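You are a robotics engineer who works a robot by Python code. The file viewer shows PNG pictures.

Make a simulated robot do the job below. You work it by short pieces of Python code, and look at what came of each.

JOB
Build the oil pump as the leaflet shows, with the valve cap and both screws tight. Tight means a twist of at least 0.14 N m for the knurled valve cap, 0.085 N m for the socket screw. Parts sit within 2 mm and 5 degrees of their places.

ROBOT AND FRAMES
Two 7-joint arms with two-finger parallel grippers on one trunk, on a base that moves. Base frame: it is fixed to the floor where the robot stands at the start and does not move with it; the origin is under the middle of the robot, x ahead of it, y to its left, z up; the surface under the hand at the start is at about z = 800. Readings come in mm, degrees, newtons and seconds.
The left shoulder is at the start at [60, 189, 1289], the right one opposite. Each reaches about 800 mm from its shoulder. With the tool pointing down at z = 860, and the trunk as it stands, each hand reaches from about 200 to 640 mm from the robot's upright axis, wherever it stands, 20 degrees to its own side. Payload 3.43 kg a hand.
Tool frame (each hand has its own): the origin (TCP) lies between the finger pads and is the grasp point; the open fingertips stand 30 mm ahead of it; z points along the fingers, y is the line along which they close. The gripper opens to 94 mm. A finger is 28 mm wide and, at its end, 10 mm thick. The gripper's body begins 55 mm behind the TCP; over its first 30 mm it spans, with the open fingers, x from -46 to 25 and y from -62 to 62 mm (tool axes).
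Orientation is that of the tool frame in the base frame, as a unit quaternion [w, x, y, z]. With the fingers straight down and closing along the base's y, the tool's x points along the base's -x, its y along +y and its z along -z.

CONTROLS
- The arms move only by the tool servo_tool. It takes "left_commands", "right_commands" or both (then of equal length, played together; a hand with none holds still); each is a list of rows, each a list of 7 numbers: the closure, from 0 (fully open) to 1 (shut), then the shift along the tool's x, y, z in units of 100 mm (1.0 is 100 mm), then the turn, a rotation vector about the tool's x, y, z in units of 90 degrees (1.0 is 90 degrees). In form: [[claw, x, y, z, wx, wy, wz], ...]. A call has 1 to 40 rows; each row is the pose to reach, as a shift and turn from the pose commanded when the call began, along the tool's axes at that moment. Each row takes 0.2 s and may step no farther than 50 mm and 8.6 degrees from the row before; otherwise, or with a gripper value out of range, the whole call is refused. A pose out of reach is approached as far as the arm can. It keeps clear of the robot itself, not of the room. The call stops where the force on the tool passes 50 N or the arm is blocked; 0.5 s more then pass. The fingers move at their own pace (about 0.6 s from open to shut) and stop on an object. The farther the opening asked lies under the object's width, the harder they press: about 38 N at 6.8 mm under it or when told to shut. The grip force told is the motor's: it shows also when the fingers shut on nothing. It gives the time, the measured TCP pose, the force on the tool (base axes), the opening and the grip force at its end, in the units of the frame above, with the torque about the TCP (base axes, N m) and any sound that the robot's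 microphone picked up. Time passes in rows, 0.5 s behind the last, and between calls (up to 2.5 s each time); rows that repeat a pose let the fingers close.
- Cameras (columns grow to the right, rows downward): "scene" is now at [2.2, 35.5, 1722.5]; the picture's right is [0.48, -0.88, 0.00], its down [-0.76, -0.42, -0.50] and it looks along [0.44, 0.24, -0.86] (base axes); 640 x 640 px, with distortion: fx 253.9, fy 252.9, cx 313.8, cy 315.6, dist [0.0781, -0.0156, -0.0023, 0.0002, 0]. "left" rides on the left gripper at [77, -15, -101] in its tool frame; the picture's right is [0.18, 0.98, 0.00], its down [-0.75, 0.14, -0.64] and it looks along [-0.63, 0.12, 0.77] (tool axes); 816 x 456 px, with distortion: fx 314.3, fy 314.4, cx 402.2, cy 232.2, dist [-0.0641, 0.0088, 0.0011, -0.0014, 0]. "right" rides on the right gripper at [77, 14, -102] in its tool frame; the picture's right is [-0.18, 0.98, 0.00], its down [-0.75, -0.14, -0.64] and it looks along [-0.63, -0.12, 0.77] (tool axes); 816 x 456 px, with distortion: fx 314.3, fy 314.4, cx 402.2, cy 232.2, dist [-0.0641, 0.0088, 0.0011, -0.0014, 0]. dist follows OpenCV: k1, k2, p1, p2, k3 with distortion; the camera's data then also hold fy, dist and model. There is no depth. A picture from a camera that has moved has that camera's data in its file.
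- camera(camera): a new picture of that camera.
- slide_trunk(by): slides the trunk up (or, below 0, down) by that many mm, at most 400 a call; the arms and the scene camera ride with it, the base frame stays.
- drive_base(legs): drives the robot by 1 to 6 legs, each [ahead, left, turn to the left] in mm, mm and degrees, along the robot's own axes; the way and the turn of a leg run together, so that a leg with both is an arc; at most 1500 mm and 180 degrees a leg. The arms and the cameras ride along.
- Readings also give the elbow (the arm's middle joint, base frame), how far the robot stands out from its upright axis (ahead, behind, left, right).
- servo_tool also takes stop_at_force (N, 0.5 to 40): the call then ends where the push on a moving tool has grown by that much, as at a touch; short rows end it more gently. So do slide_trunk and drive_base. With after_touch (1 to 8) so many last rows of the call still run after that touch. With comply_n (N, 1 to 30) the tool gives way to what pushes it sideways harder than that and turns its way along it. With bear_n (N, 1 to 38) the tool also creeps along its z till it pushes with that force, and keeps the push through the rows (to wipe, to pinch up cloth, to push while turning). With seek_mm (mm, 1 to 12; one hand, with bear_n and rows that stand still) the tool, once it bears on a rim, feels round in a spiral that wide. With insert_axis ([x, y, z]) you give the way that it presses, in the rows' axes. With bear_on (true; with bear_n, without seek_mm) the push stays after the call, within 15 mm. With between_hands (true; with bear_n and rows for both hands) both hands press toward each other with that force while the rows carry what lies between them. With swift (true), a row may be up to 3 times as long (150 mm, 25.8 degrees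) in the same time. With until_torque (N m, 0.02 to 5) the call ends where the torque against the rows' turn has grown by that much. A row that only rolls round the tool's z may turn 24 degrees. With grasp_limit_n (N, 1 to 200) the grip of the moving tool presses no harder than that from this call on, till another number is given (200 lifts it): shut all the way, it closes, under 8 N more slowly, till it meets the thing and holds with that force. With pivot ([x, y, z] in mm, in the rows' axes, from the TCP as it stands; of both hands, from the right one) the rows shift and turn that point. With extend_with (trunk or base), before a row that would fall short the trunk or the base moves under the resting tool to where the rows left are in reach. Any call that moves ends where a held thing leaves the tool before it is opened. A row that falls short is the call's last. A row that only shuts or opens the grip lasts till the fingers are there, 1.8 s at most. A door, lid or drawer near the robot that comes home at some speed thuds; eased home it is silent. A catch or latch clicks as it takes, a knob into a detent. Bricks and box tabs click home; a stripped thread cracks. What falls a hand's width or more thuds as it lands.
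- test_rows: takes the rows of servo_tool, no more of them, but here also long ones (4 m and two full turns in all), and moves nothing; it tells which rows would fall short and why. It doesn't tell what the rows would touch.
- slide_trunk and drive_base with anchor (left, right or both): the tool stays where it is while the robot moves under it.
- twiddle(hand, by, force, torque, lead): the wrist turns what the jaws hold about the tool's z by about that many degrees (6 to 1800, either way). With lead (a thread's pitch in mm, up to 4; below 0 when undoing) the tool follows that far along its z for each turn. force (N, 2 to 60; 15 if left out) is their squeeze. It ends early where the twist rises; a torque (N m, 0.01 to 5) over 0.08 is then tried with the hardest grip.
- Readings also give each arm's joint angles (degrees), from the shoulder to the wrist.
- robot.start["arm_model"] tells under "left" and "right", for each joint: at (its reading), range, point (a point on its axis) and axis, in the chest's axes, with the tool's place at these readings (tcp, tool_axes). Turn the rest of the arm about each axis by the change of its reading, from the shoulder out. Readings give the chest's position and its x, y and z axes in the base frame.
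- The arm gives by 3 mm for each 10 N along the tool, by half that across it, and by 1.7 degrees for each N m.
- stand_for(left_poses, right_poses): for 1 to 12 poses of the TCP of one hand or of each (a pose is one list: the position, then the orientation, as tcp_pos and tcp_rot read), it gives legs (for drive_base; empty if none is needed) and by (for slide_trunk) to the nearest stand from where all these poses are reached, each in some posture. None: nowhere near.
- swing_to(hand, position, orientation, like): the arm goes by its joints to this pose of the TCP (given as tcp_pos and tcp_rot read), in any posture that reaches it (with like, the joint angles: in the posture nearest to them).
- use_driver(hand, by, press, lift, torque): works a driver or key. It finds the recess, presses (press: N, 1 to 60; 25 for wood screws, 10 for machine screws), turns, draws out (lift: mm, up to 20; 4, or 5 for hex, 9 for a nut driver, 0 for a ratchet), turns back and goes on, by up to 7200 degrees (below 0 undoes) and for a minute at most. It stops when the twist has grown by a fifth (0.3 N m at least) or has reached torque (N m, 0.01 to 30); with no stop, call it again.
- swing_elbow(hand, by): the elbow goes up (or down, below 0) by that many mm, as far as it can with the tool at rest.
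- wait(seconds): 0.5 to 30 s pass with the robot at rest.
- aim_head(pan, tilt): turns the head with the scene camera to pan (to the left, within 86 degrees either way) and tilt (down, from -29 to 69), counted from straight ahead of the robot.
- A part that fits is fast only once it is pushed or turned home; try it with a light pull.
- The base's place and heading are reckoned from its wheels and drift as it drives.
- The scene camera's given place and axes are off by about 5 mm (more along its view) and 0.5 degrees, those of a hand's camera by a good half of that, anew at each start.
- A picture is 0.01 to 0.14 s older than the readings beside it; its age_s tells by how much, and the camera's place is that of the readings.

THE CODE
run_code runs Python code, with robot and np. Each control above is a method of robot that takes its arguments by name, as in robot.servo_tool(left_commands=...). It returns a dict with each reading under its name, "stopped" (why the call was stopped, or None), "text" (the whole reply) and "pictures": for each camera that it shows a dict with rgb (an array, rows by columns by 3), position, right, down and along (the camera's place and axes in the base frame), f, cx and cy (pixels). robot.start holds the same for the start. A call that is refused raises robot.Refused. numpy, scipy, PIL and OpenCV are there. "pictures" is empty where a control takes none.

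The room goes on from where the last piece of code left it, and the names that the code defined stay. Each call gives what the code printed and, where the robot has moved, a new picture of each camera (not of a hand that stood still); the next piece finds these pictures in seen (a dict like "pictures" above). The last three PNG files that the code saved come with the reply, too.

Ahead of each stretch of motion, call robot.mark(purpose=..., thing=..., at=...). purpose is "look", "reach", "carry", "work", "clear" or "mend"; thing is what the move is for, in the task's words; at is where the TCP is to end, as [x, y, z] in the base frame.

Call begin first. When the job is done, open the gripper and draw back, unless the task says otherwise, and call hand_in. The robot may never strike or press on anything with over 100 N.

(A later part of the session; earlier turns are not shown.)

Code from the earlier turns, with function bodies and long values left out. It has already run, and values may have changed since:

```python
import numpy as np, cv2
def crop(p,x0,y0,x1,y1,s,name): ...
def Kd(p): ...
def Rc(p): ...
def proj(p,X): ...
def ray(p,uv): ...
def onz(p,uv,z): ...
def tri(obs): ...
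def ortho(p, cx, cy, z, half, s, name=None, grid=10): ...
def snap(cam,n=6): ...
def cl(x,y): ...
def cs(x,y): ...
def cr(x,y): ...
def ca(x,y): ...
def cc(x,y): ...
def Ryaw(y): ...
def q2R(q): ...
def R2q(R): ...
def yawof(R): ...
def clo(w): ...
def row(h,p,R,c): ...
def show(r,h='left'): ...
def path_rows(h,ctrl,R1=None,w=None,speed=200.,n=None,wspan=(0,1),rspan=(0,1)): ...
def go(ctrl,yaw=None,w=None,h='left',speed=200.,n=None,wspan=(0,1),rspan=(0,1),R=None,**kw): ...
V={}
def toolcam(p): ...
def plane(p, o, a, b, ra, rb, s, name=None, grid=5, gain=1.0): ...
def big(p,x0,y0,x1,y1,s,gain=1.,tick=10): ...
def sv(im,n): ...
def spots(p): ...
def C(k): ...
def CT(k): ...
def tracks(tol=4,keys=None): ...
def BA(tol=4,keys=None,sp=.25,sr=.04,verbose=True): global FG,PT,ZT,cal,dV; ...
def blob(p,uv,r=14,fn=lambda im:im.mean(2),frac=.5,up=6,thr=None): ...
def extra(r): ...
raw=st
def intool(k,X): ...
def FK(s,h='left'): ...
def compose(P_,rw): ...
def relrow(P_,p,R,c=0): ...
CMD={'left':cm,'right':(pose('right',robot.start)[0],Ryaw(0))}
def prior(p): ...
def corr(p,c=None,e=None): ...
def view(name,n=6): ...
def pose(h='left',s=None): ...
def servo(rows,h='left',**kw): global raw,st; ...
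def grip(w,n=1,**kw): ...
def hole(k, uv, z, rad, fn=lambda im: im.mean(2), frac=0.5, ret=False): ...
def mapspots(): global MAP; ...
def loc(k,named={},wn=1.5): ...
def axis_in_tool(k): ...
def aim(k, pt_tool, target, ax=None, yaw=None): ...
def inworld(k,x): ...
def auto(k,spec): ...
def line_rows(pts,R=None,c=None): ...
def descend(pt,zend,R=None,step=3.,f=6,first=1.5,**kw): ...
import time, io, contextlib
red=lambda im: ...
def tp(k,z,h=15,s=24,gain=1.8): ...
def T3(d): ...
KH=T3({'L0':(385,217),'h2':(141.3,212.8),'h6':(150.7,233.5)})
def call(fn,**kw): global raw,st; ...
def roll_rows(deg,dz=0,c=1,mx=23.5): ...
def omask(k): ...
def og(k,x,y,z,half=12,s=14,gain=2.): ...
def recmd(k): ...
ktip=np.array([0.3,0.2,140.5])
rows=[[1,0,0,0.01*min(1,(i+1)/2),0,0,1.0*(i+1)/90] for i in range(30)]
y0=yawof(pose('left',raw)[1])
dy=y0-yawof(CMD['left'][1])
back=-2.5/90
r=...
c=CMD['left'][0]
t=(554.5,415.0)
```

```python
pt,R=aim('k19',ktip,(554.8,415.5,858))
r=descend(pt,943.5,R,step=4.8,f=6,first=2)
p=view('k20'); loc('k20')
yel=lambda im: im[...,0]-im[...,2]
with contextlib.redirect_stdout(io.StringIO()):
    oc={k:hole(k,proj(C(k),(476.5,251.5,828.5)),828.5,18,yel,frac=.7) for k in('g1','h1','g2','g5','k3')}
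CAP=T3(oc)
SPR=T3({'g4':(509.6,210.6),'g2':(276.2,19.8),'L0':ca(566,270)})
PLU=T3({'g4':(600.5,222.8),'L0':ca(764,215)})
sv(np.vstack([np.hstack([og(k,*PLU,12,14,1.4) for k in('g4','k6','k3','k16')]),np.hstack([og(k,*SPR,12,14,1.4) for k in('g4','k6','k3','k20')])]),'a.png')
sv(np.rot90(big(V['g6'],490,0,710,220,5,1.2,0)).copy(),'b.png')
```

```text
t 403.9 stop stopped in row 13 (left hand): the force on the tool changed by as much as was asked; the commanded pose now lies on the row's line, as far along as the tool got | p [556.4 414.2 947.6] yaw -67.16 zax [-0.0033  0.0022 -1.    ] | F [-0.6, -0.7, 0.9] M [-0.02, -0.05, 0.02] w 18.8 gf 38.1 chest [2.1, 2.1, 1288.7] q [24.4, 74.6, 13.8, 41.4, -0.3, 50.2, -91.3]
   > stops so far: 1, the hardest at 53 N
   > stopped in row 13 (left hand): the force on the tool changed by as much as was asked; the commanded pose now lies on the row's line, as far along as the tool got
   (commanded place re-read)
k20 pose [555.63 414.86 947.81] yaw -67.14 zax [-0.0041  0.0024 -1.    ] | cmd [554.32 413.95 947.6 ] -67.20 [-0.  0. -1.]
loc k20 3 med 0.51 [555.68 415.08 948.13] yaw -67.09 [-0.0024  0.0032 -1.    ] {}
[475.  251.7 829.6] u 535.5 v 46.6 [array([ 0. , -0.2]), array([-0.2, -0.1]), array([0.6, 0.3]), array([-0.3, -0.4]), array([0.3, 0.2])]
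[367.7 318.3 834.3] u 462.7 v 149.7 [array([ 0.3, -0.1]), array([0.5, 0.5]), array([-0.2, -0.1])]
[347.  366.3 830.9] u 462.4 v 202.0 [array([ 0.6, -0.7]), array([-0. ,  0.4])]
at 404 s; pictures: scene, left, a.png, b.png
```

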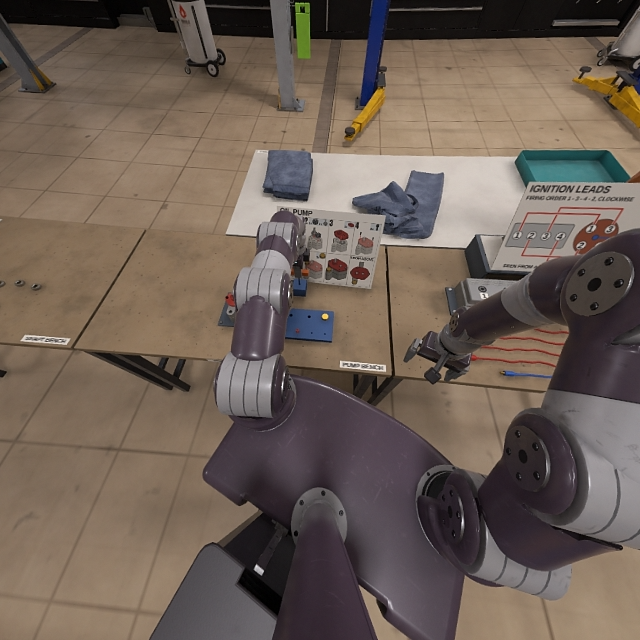

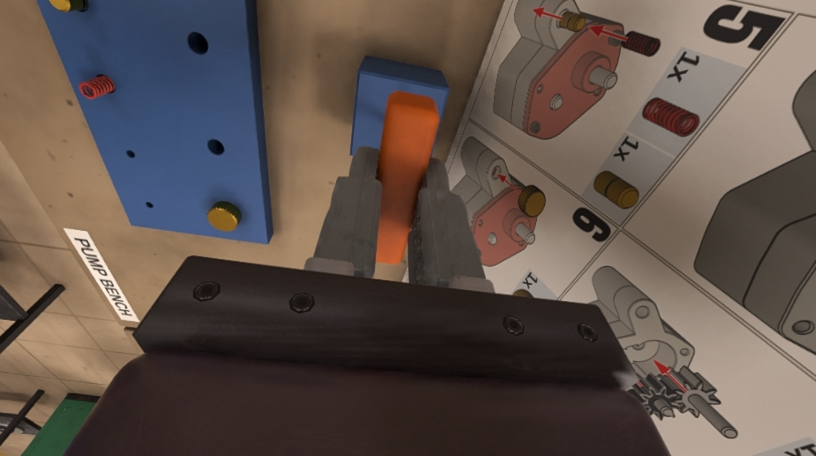

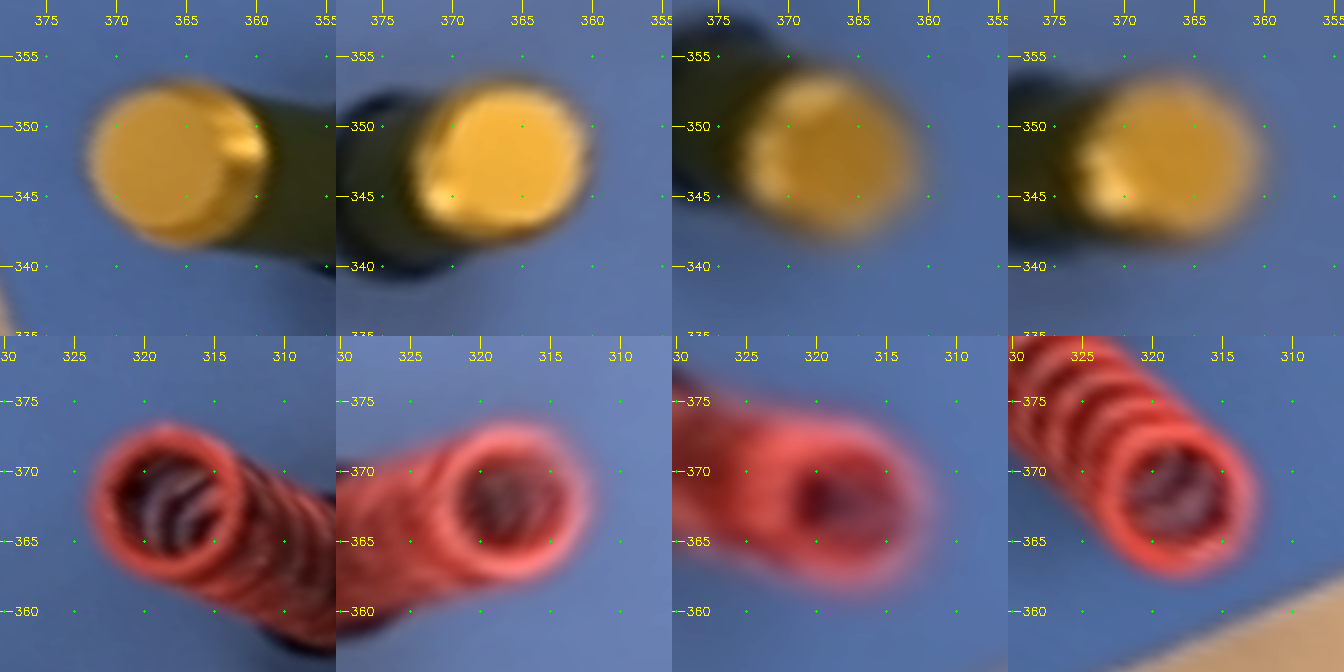

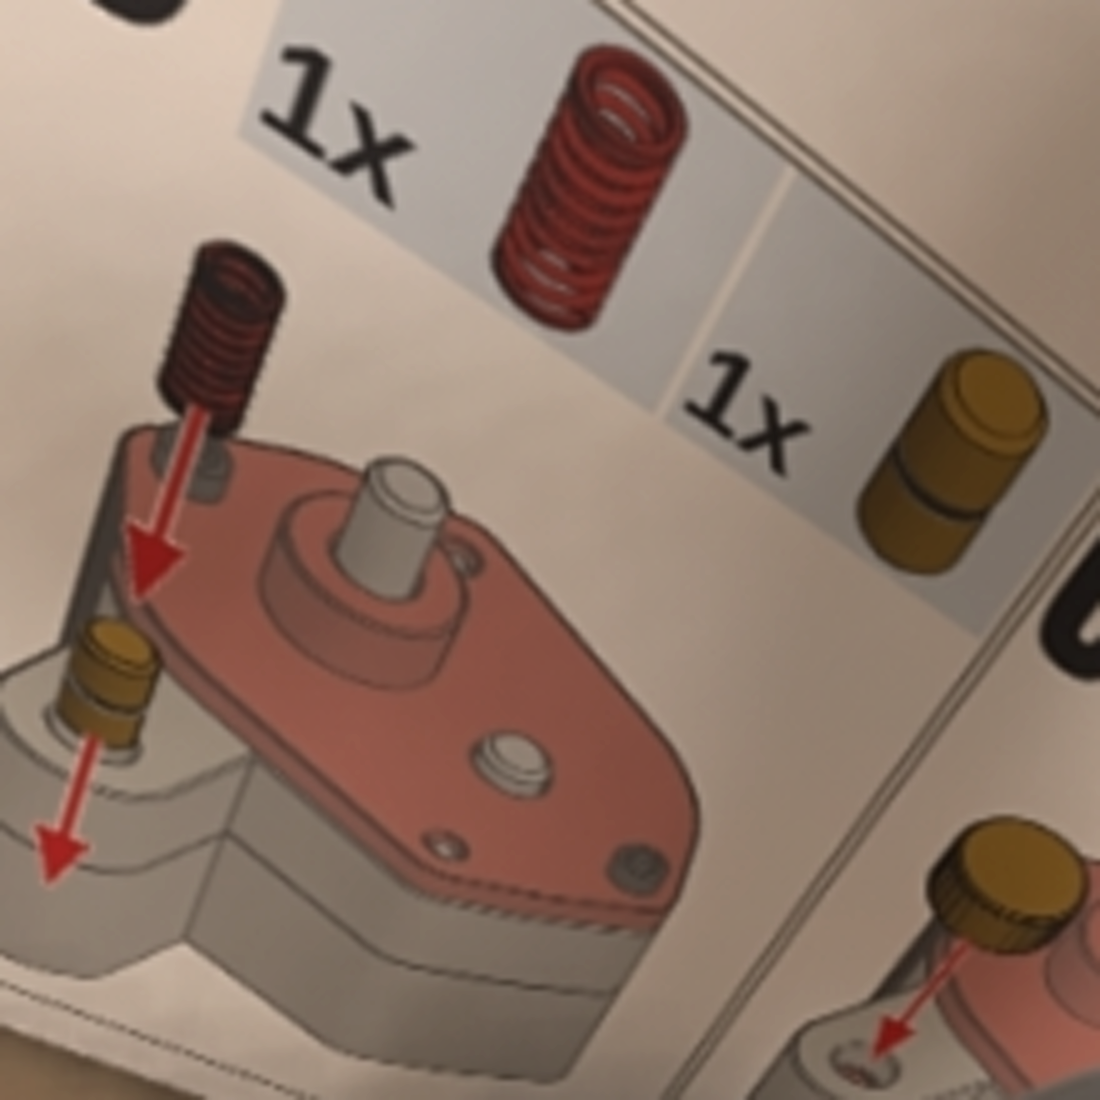

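```python
PLU=np.array([347.3,366.4,830.7]); SPR=np.array([367.8,318.2,834.3])
robot.mark(purpose='clear',thing='hex key',at=[555,415,948])
grip(34)
p=view('k21')
robot.mark(purpose='reach',thing='valve plunger',at=[347.3,366.4,852.7])
c=CMD['left'][0]; t=(347.9,365.9)
go([(c[0],c[1],975),(c[0],c[1],1005),(t[0],t[1],975),(t[0],t[1],890),(t[0],t[1],853)],yaw=23,w=24,speed=200,rspan=(.15,.92),wspan=(.4,.8),n=22)
p=view('g7'); loc('g7'); print(intool('g7',PLU))
sv(tp('g7',intool('g7',PLU)[2],gain=1.5),'a.png')
```

```text
t 404.4 stop None | p [553.7 414.8 946.5] yaw -67.16 zax [-0.0033  0.0022 -1.    ] | F [0.5, 0.0, 0.6] M [0.01, 0.01, 0.0] w 33.9 gf 0.1 chest [2.3, 2.4, 1288.7] q [24.4, 74.5, 14.0, 41.6, -0.2, 50.0, -91.4]
   > left_mean force: [0.26, 0.13, 0.28]
   > right_mean force: [-0.03, 0.42, -0.19]
   > stops so far: 1, the hardest at 53 N
k21 pose [554.57 415.27 947.01] yaw -67.14 zax [-0.0048  0.0019 -1.    ] | cmd [554.32 413.95 947.6 ] -67.20 [-0.  0. -1.]
t 409.1 stop None | p [348.2 364.9 852.5] yaw 23.07 zax [-0.0043  0.0012 -1.    ] | F [-0.3, 1.1, 0.4] M [0.0, -0.03, -0.02] w 24.9 gf 0.1 chest [2.0, 1.9, 1288.7] q [31.4, 52.8, 46.7, 75.3, -2.0, 5.3, -6.3]
   > stops so far: 1, the hardest at 53 N
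g7 pose [348.02 365.38 852.83] yaw 23.09 zax [-4.2e-03  7.0e-04 -1.0e+00] | cmd [347.9 365.9 853. ] 23.00 [ 0. -0. -1.]
loc g7 13 med 0.19 [347.91 365.8  852.55] yaw 23.08 [-0.0038  0.0015 -1.    ] {}
[ 0.26  0.72 21.85]
at 409 s; pictures: scene, left, a.png
```

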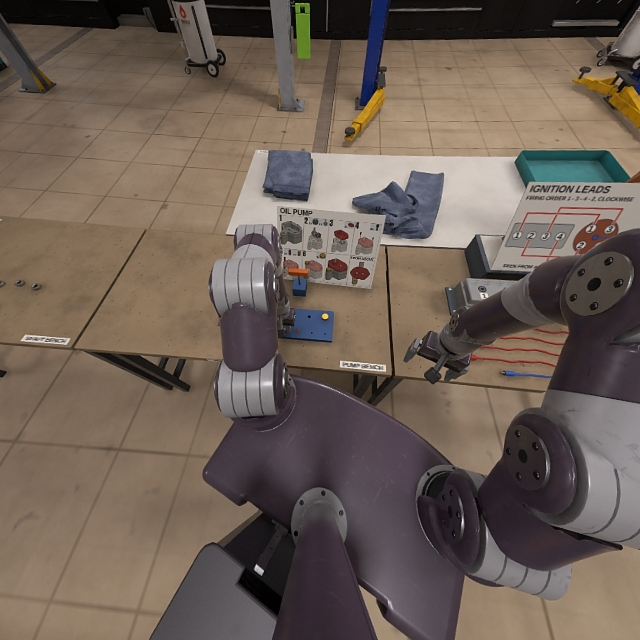

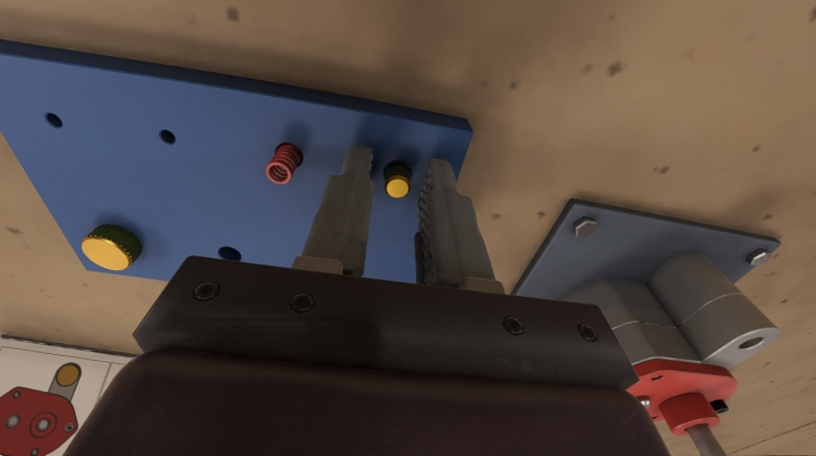

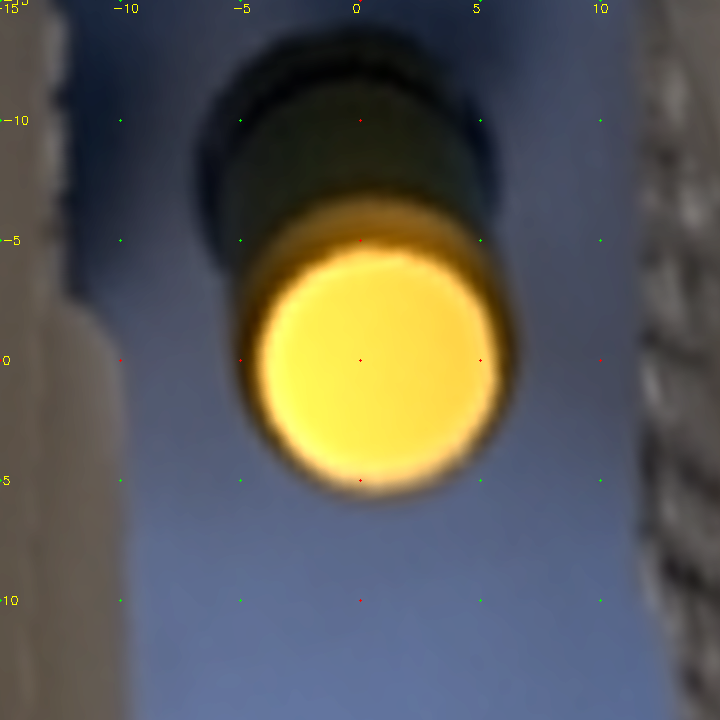

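```python
servo([[1,0,0.007,0,0,0,0]])
p=view('g7c'); loc('g7c')
if 8<raw['left_grip_width']<13:
    robot.mark(purpose='carry',thing='valve plunger',at=[300,576.2,900.5])
    c=CMD['left'][0]; t=(300.4,575.5)
    go([(c[0],c[1],885),(c[0],c[1],948),(t[0],t[1],955),(t[0],t[1],924)],yaw=23,speed=190)
    p=view('h8'); loc('h8')
    with contextlib.redirect_stdout(io.StringIO()):
        o={'dowA':hole('h8',proj(C('h8'),PT['dowA']),PT['dowA'][2],3,lambda im:im[...,2]),'boltC':hole('h8',proj(C('h8'),PT['boltC']),PT['boltC'][2],8.5)}
    print(o,{n:proj(C('h8'),PT[n]) for n in o})
    sv(big(p,320,80,480,220,8,1.4),'a.png')
    sv(np.hstack([tp('h8',21.85,22,16,1.4),tp('g7c',21.85,22,16,1.4)]),'b.png')
    sv(og('h8',300,576.2,869,20,20,1.3),'c.png')
```

```text
t 409.7 stop None | p [347.8 365.9 851.2] yaw 23.07 zax [-0.0043  0.0012 -1.    ] | F [0.5, -0.3, -0.9] M [0.0, 0.01, 0.01] w 10.4 gf 38.0 chest [2.0, 1.9, 1288.7] q [31.6, 52.9, 46.7, 75.2, -1.8, 5.4, -6.7]
   > stops so far: 1, the hardest at 53 N
g7c pose [348.14 366.36 852.16] yaw 23.08 zax [-5.e-03  5.e-04 -1.e+00] | cmd [347.63 366.54 853.  ] 23.00 [ 0. -0. -1.]
loc g7c 13 med 0.20 [347.46 366.96 852.45] yaw 23.06 [-4.4e-03  9.0e-04 -1.0e+00] {}
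t 412.6 stop None | p [300.3 574.8 923.1] yaw 23.07 zax [-0.0043  0.0012 -1.    ] | F [0.5, 0.2, -0.3] M [-0.01, 0.0, 0.03] w 10.4 gf 38.1 chest [2.4, 2.4, 1288.1] q [58.0, 56.1, 31.3, 63.7, -0.5, 28.9, -34.5]
   > stops so far: 1, the hardest at 53 N
h8 pose [299.48 575.87 923.95] yaw 23.10 zax [-5.9e-03  4.0e-04 -1.0e+00] | cmd [300.4 575.5 924. ] 23.00 [ 0.  0. -1.]
loc h8 23 med 0.09 [300.29 575.65 924.51] yaw 23.09 [-5.6e-03  9.0e-04 -1.0e+00] {}
{'dowA': array([303.52249132, 193.59472264]), 'boltC': array([476.79391639, 103.68967135])} {'dowA': array([303.57836436, 193.38827857]), 'boltC': array([476.30484318, 104.09570676])}
at 413 s; pictures: scene, left, a.png, b.png, c.png
```

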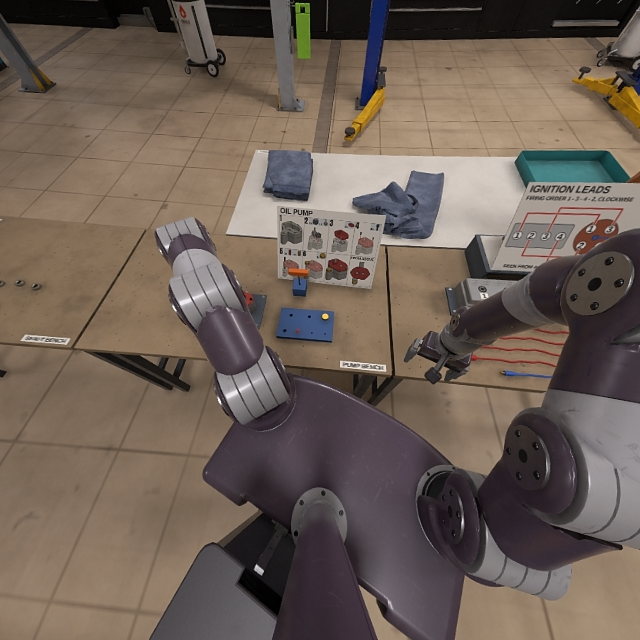

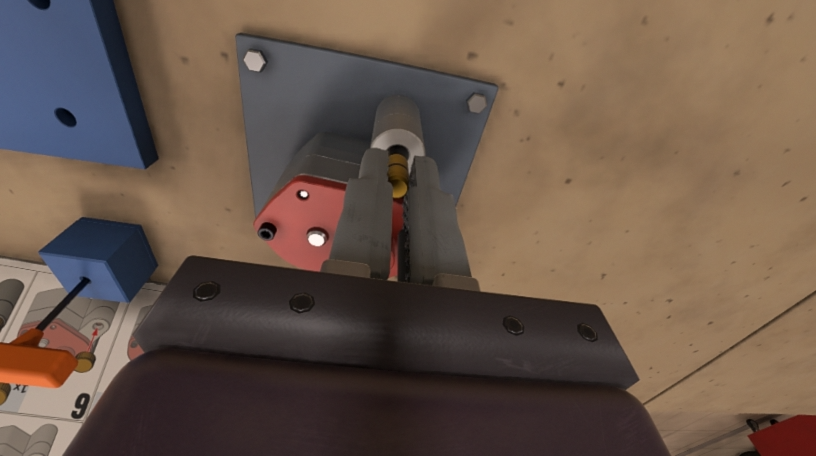

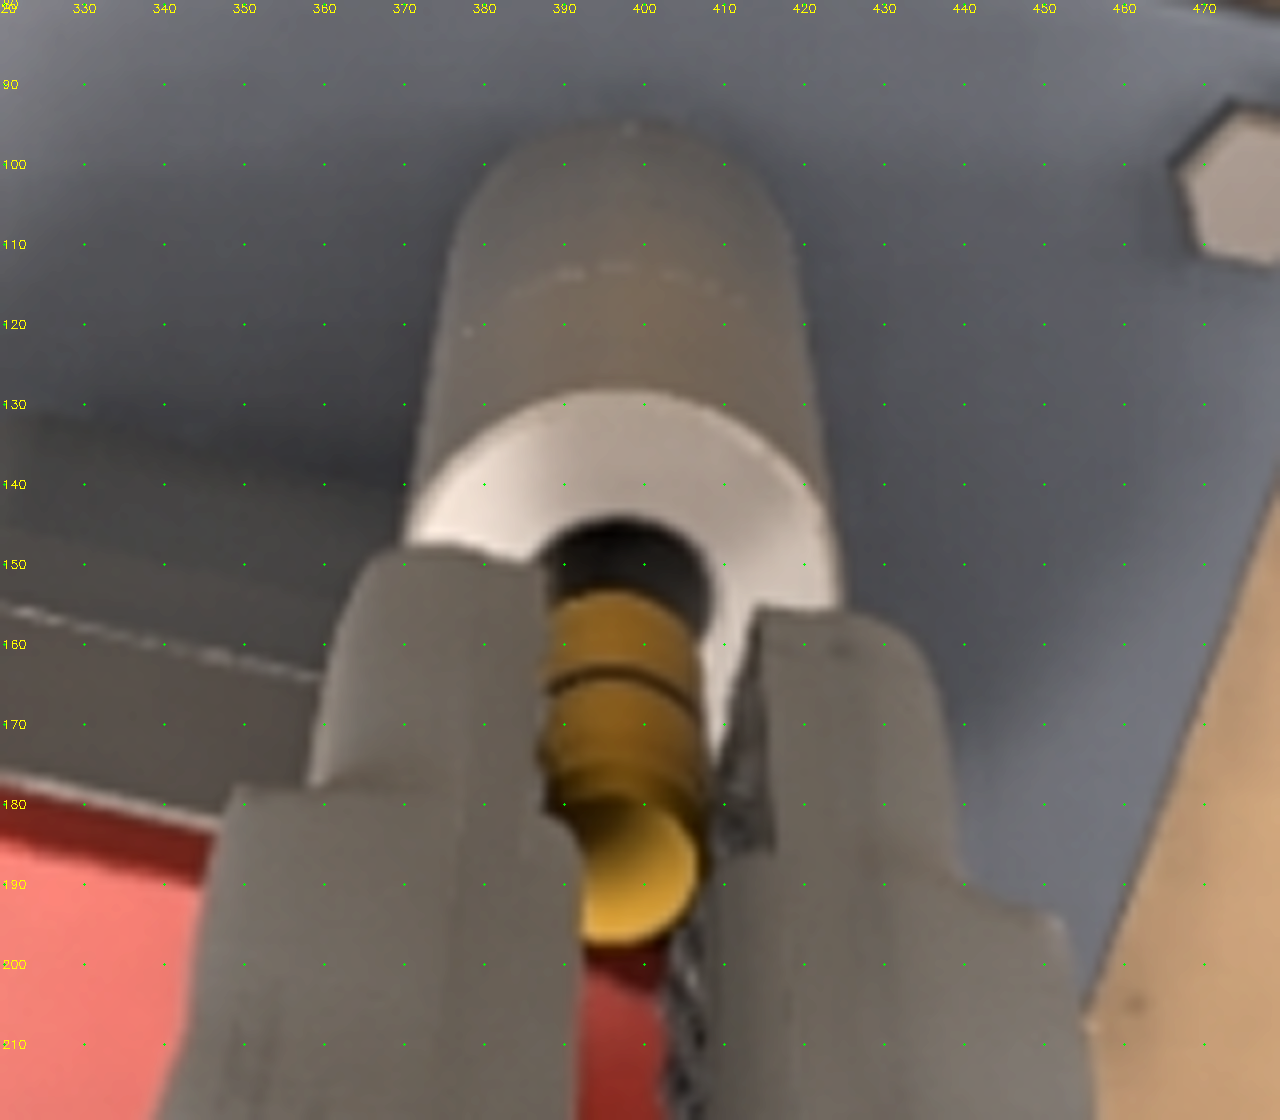

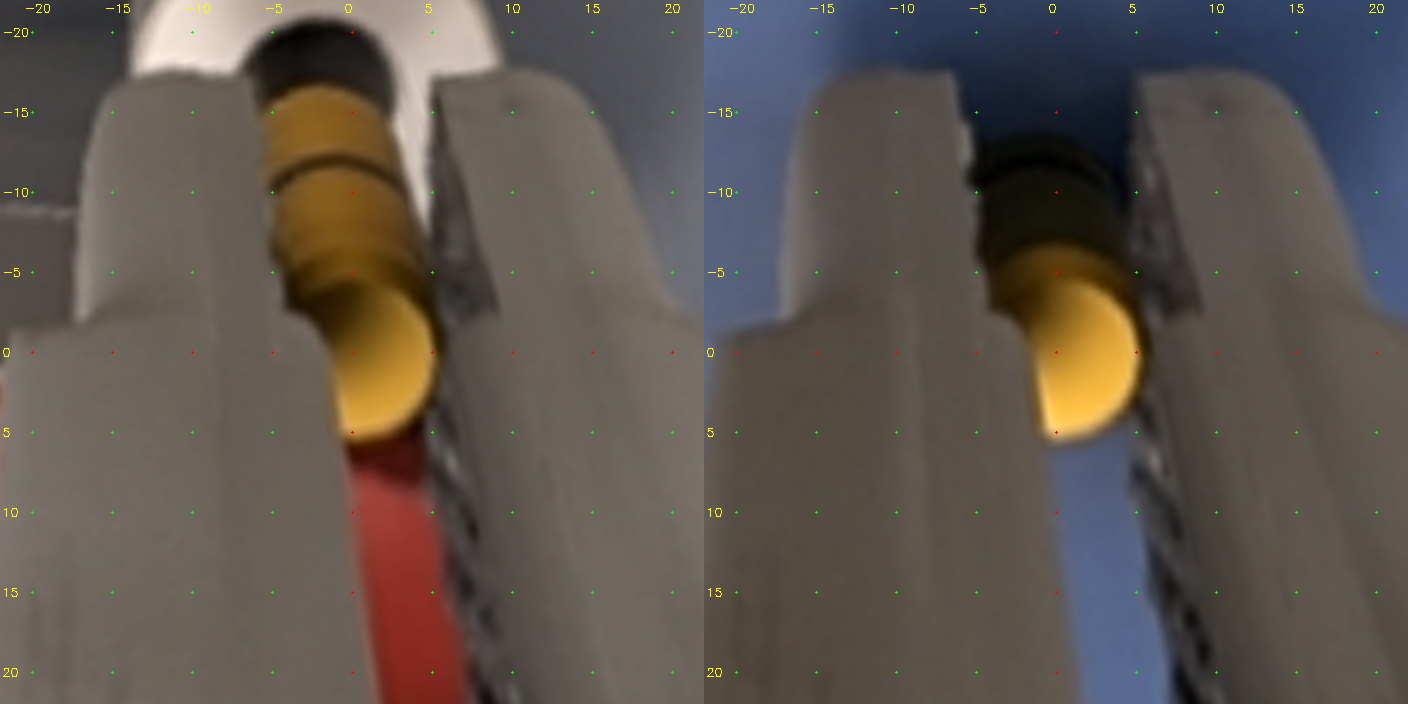

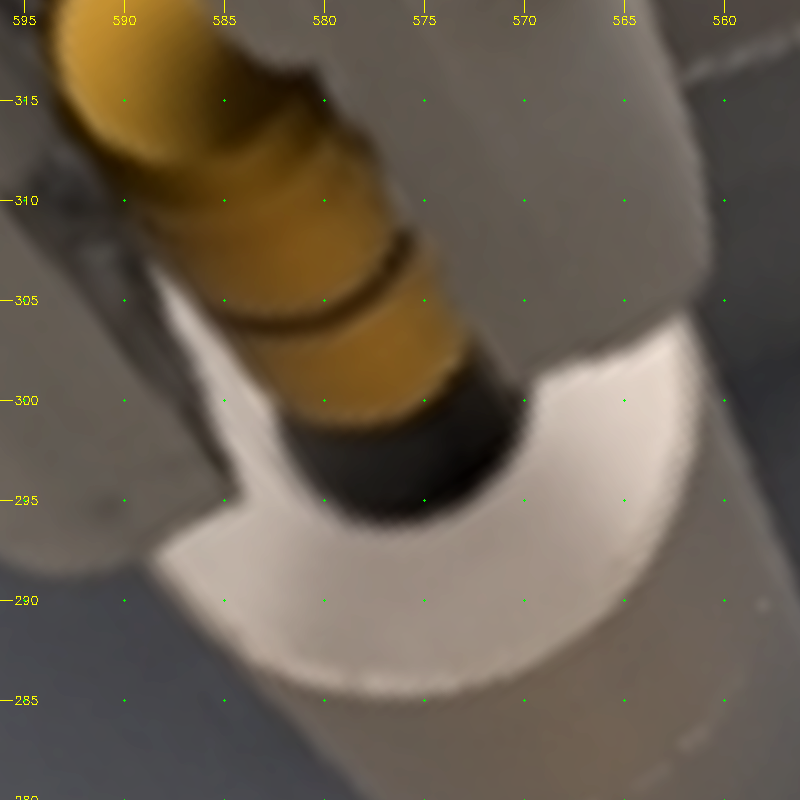

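```python
pb=np.array([-0.5,0.1,46.]); print(inworld('h8',pb))
pt,R=aim('h8',pb,(300.1,576.25,878)); print(pt)
r=descend(pt,899.8,R,step=3,f=4)
p=view('i6'); loc('i6'); e=inworld('i6',pb); print(e)
if e[2]<857:
    robot.mark(purpose='clear',thing='valve plunger',at=[300,576.2,900.5])
    grip(24)
    p=view('i6o'); loc('i6o')
sv(big(p,320,90,480,230,8,1.6),'a.png')
sv(np.hstack([og(k,*SPR,12,20,1.4) for k in('g7','g4')]),'b.png')
```

```text
[300.46 575.97 878.51]
[300.04477956 575.77577269 923.48937303]
t 414.7 stop None | p [300.8 576.5 900.4] yaw 23.07 zax [-0.0024  0.0016 -1.    ] | F [3.3, 0.5, 0.6] M [0.03, -0.07, -0.03] w 10.4 gf 38.2 chest [2.8, 2.5, 1288.1] q [58.2, 60.3, 31.0, 60.9, -0.3, 27.8, -34.8]
   > stops so far: 1, the hardest at 53 N
i6 pose [299.96 576.69 900.69] yaw 23.09 zax [-0.0033  0.0014 -1.    ] | cmd [300.04 575.78 899.8 ] 23.00 [ 0.  0. -1.]
loc i6 21 med 0.14 [300.03 576.2  900.82] yaw 23.07 [-0.0032  0.001  -1.    ] {}
[300.31 576.54 854.82]
t 415.3 stop None | p [298.5 574.7 899.2] yaw 23.07 zax [-2.e-03 -4.e-04 -1.e+00] | F [-0.2, 0.0, 1.0] M [-0.05, -0.09, -0.02] w 24.6 gf 0.6 chest [2.1, 2.4, 1288.1] q [58.2, 60.2, 31.0, 61.0, -0.2, 27.7, -34.9]
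   > left_mean force: [1.07, 0.09, 1.07]
   > right_mean force: [-0.07, 0.29, 0.42]
   > stops so far: 1, the hardest at 53 N
i6o pose [298.77 575.48 900.2 ] yaw 23.12 zax [-2.8e-03 -9.0e-04 -1.0e+00] | cmd [300.04 575.78 899.8 ] 23.00 [ 0.  0. -1.]
loc i6o 21 med 0.13 [299.17 575.22 900.79] yaw 23.09 [-3.2e-03 -4.0e-04 -1.0e+00] {}
at 415 s; pictures: scene, left, a.png, b.png
```

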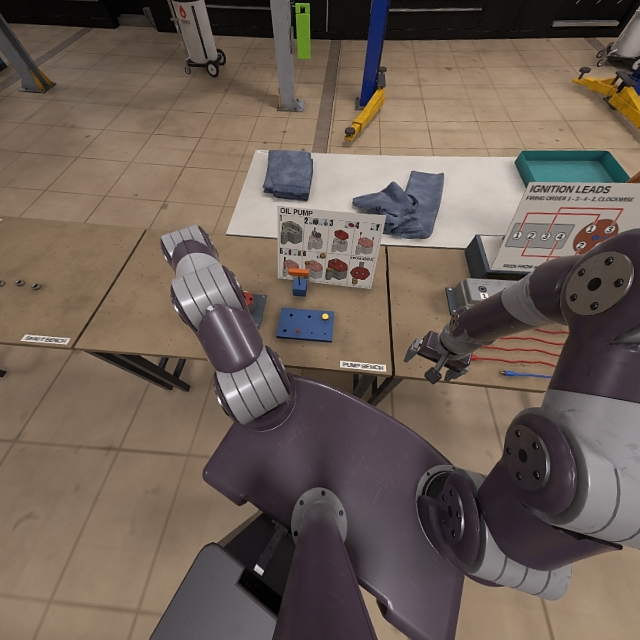

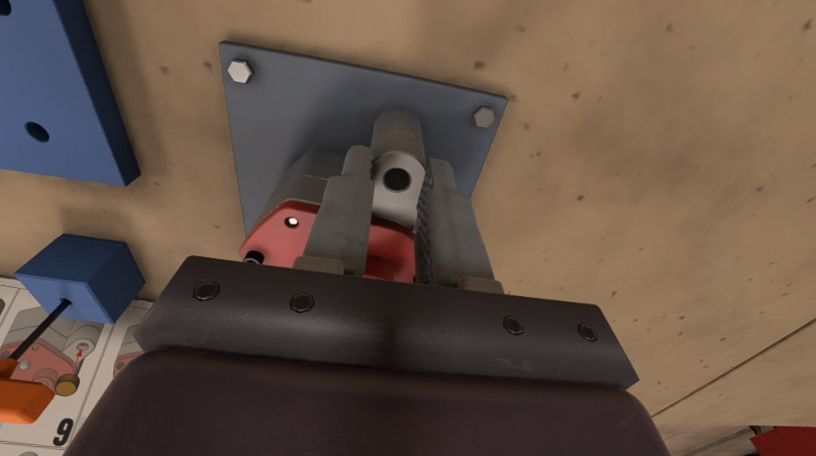

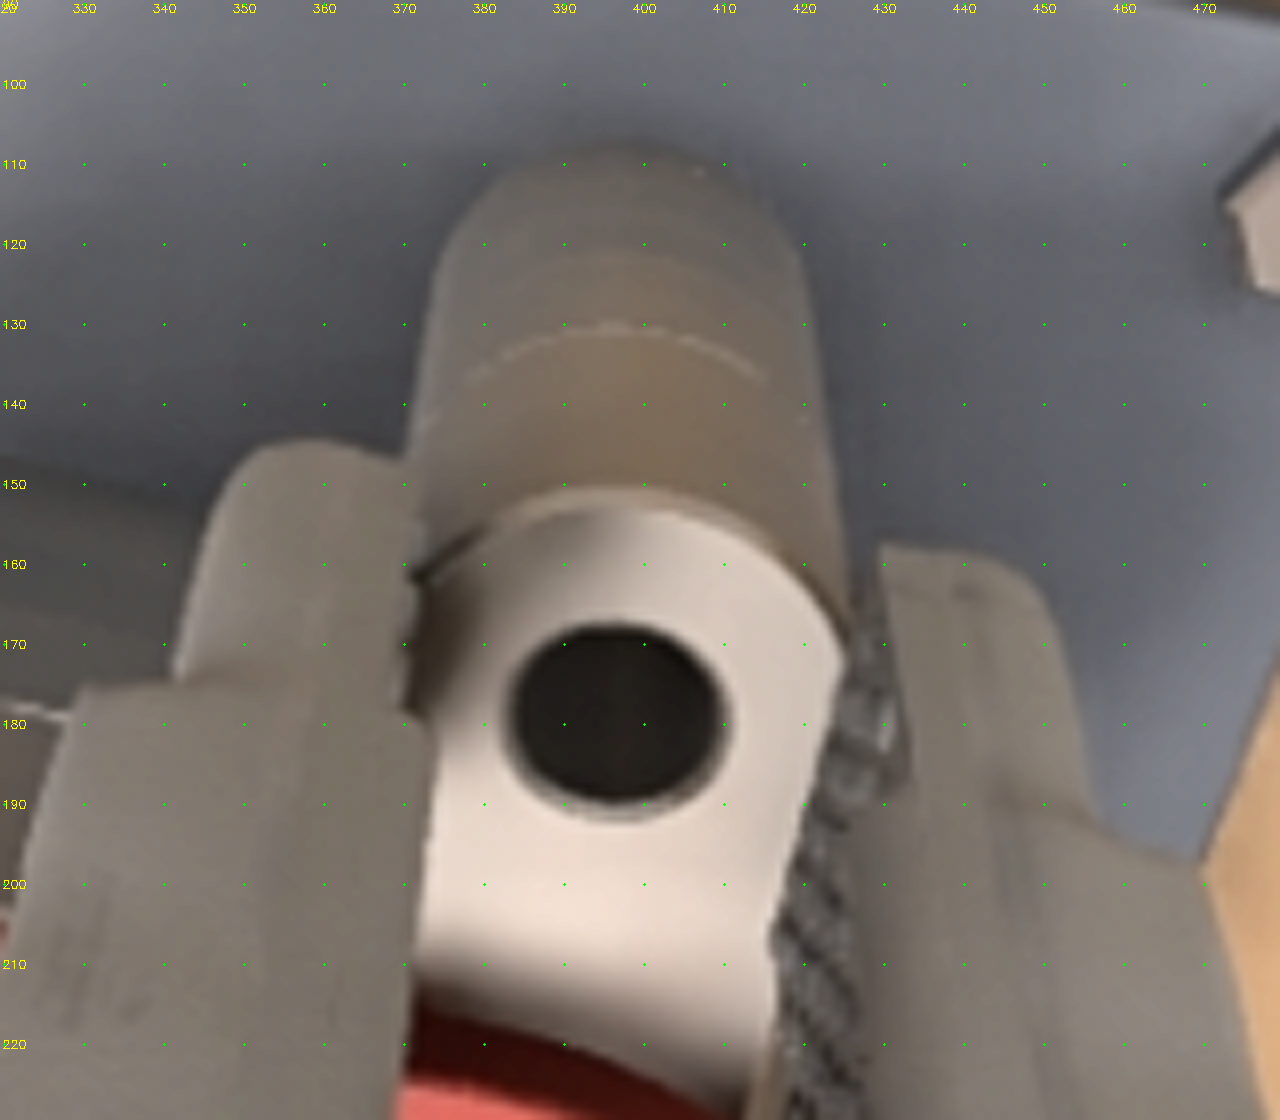

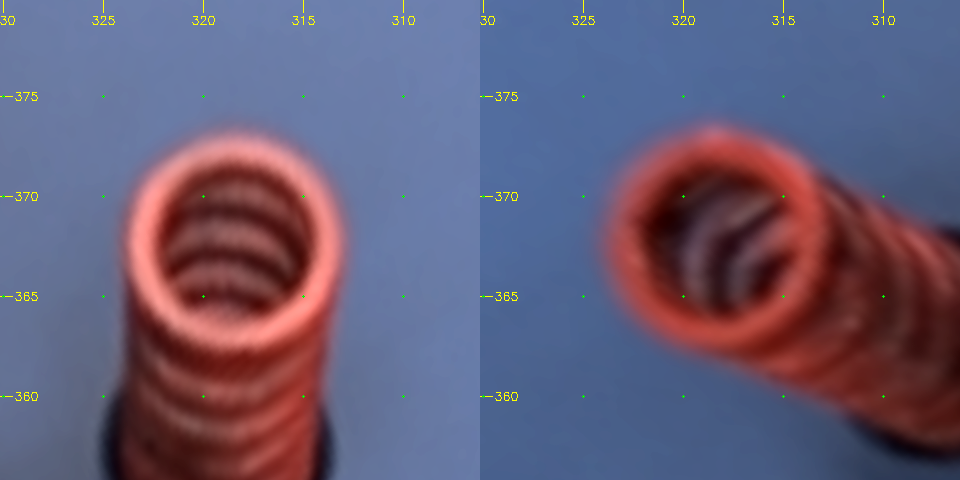

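```python
SPR=np.array([367.7,318.4,834.3])
robot.mark(purpose='reach',thing='valve spring',at=[367.7,318.4,855])
c=CMD['left'][0]; t=(367.8,318.3)
go([(c[0],c[1],945),(t[0],t[1],930),(t[0],t[1],888),(t[0],t[1],855.3)],yaw=23,w=24,speed=200)
p=view('g8'); loc('g8'); print(intool('g8',SPR))
sv(tp('g8',intool('g8',SPR)[2],gain=1.5),'a.png')
```

```text
t 418.5 stop None | p [366.8 317.1 855.1] yaw 23.07 zax [-0.0043  0.0012 -1.    ] | F [0.1, 0.9, -0.3] M [-0.01, -0.01, 0.0] w 24.3 gf 0.0 chest [2.2, 0.2, 1287.3] q [22.6, 52.0, 47.1, 76.4, -1.3, 4.6, 1.8]
   > stops so far: 1, the hardest at 53 N
g8 pose [367.38 317.42 855.06] yaw 23.04 zax [-4.4e-03  6.0e-04 -1.0e+00] | cmd [367.8 318.3 855.3] 23.00 [ 0.  0. -1.]
loc g8 12 med 0.12 [367.7  318.07 855.02] yaw 23.06 [-5.2e-03 -8.0e-04 -1.0e+00] {}
[-0.23  0.27 20.72]
at 419 s; pictures: scene, left, a.png
```

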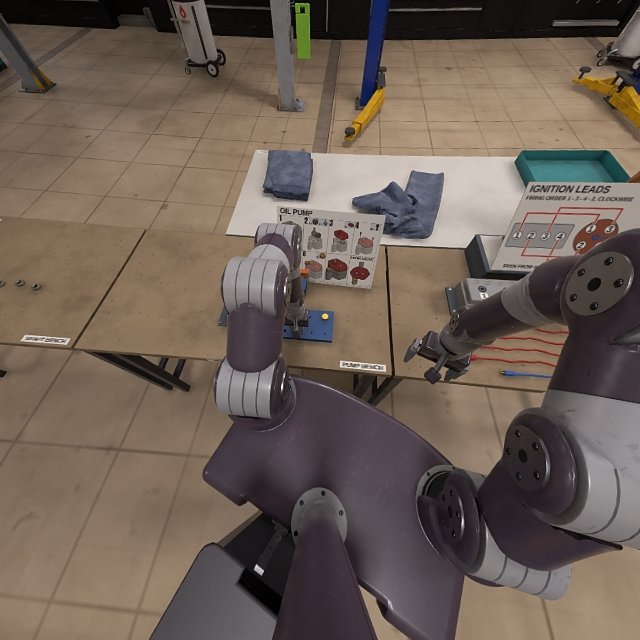

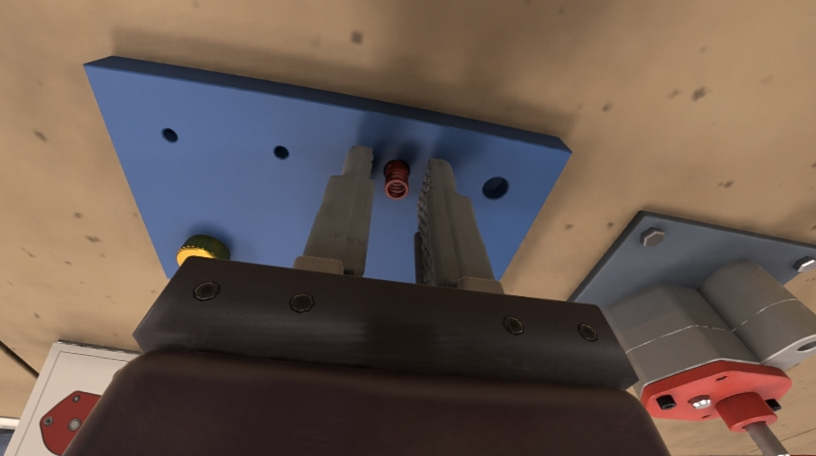

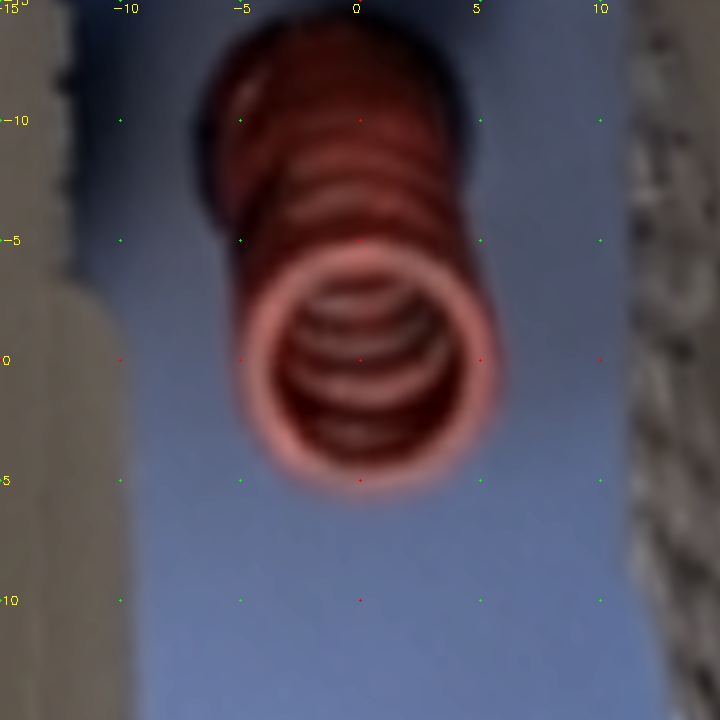

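```python
grip(0,grasp_limit_n=12)
p=view('g8c')
if 8<raw['left_grip_width']<13:
    robot.mark(purpose='carry',thing='valve spring',at=[300,576.2,900.8])
    c=CMD['left'][0]; t=(300.4,575.9)
    go([(c[0],c[1],890),(c[0],c[1],952),(t[0],t[1],960),(t[0],t[1],927)],yaw=23,speed=190)
    p=view('h9'); loc('h9')
    sv(np.hstack([tp('h9',20.7,24,14,1.4),tp('g8c',20.7,24,14,1.4)]),'b.png')
    sv(og('h9',300,576.2,869,20,20,1.3),'c.png')
sv(big(V['g8'],630,350,810,450,8,1.2,0)[::-1,::-1].copy(),'a.png')
```

```text
t 420.2 stop None | p [366.8 317.2 854.9] yaw 23.07 zax [-0.0043  0.0012 -1.    ] | F [0.3, -0.6, -0.5] M [-0.03, -0.01, -0.01] w 9.9 gf 19.4 chest [2.3, 0.2, 1287.3] q [22.6, 52.1, 47.0, 76.4, -1.3, 4.6, 1.7]
   > left_mean force: [-0.1, -0.09, -0.02]
   > right_mean force: [0.08, 0.02, 0.16]
   > stops so far: 1, the hardest at 53 N
g8c pose [367.42 317.52 854.87] yaw 23.03 zax [-4.2e-03  7.0e-04 -1.0e+00] | cmd [367.8 318.3 855.3] 23.00 [ 0.  0. -1.]
t 423.4 stop None | p [300.1 575.9 926.1] yaw 23.07 zax [-3.9e-03 -8.0e-04 -1.0e+00] | F [-0.2, -0.1, 0.0] M [-0.02, 0.01, -0.02] w 9.9 gf 19.0 chest [1.3, 2.1, 1289.2] q [58.2, 55.8, 31.1, 64.1, -0.2, 29.1, -34.9]
   > stops so far: 1, the hardest at 53 N
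h9 pose [299.71 575.99 926.95] yaw 23.09 zax [-4.1e-03 -7.0e-04 -1.0e+00] | cmd [300.4 575.9 927. ] 23.00 [ 0.  0. -1.]
loc h9 23 med 0.11 [299.61 576.08 927.29] yaw 23.05 [-0.0042 -0.0013 -1.    ] {}
at 423 s; pictures: scene, left, b.png, c.png, a.png
```

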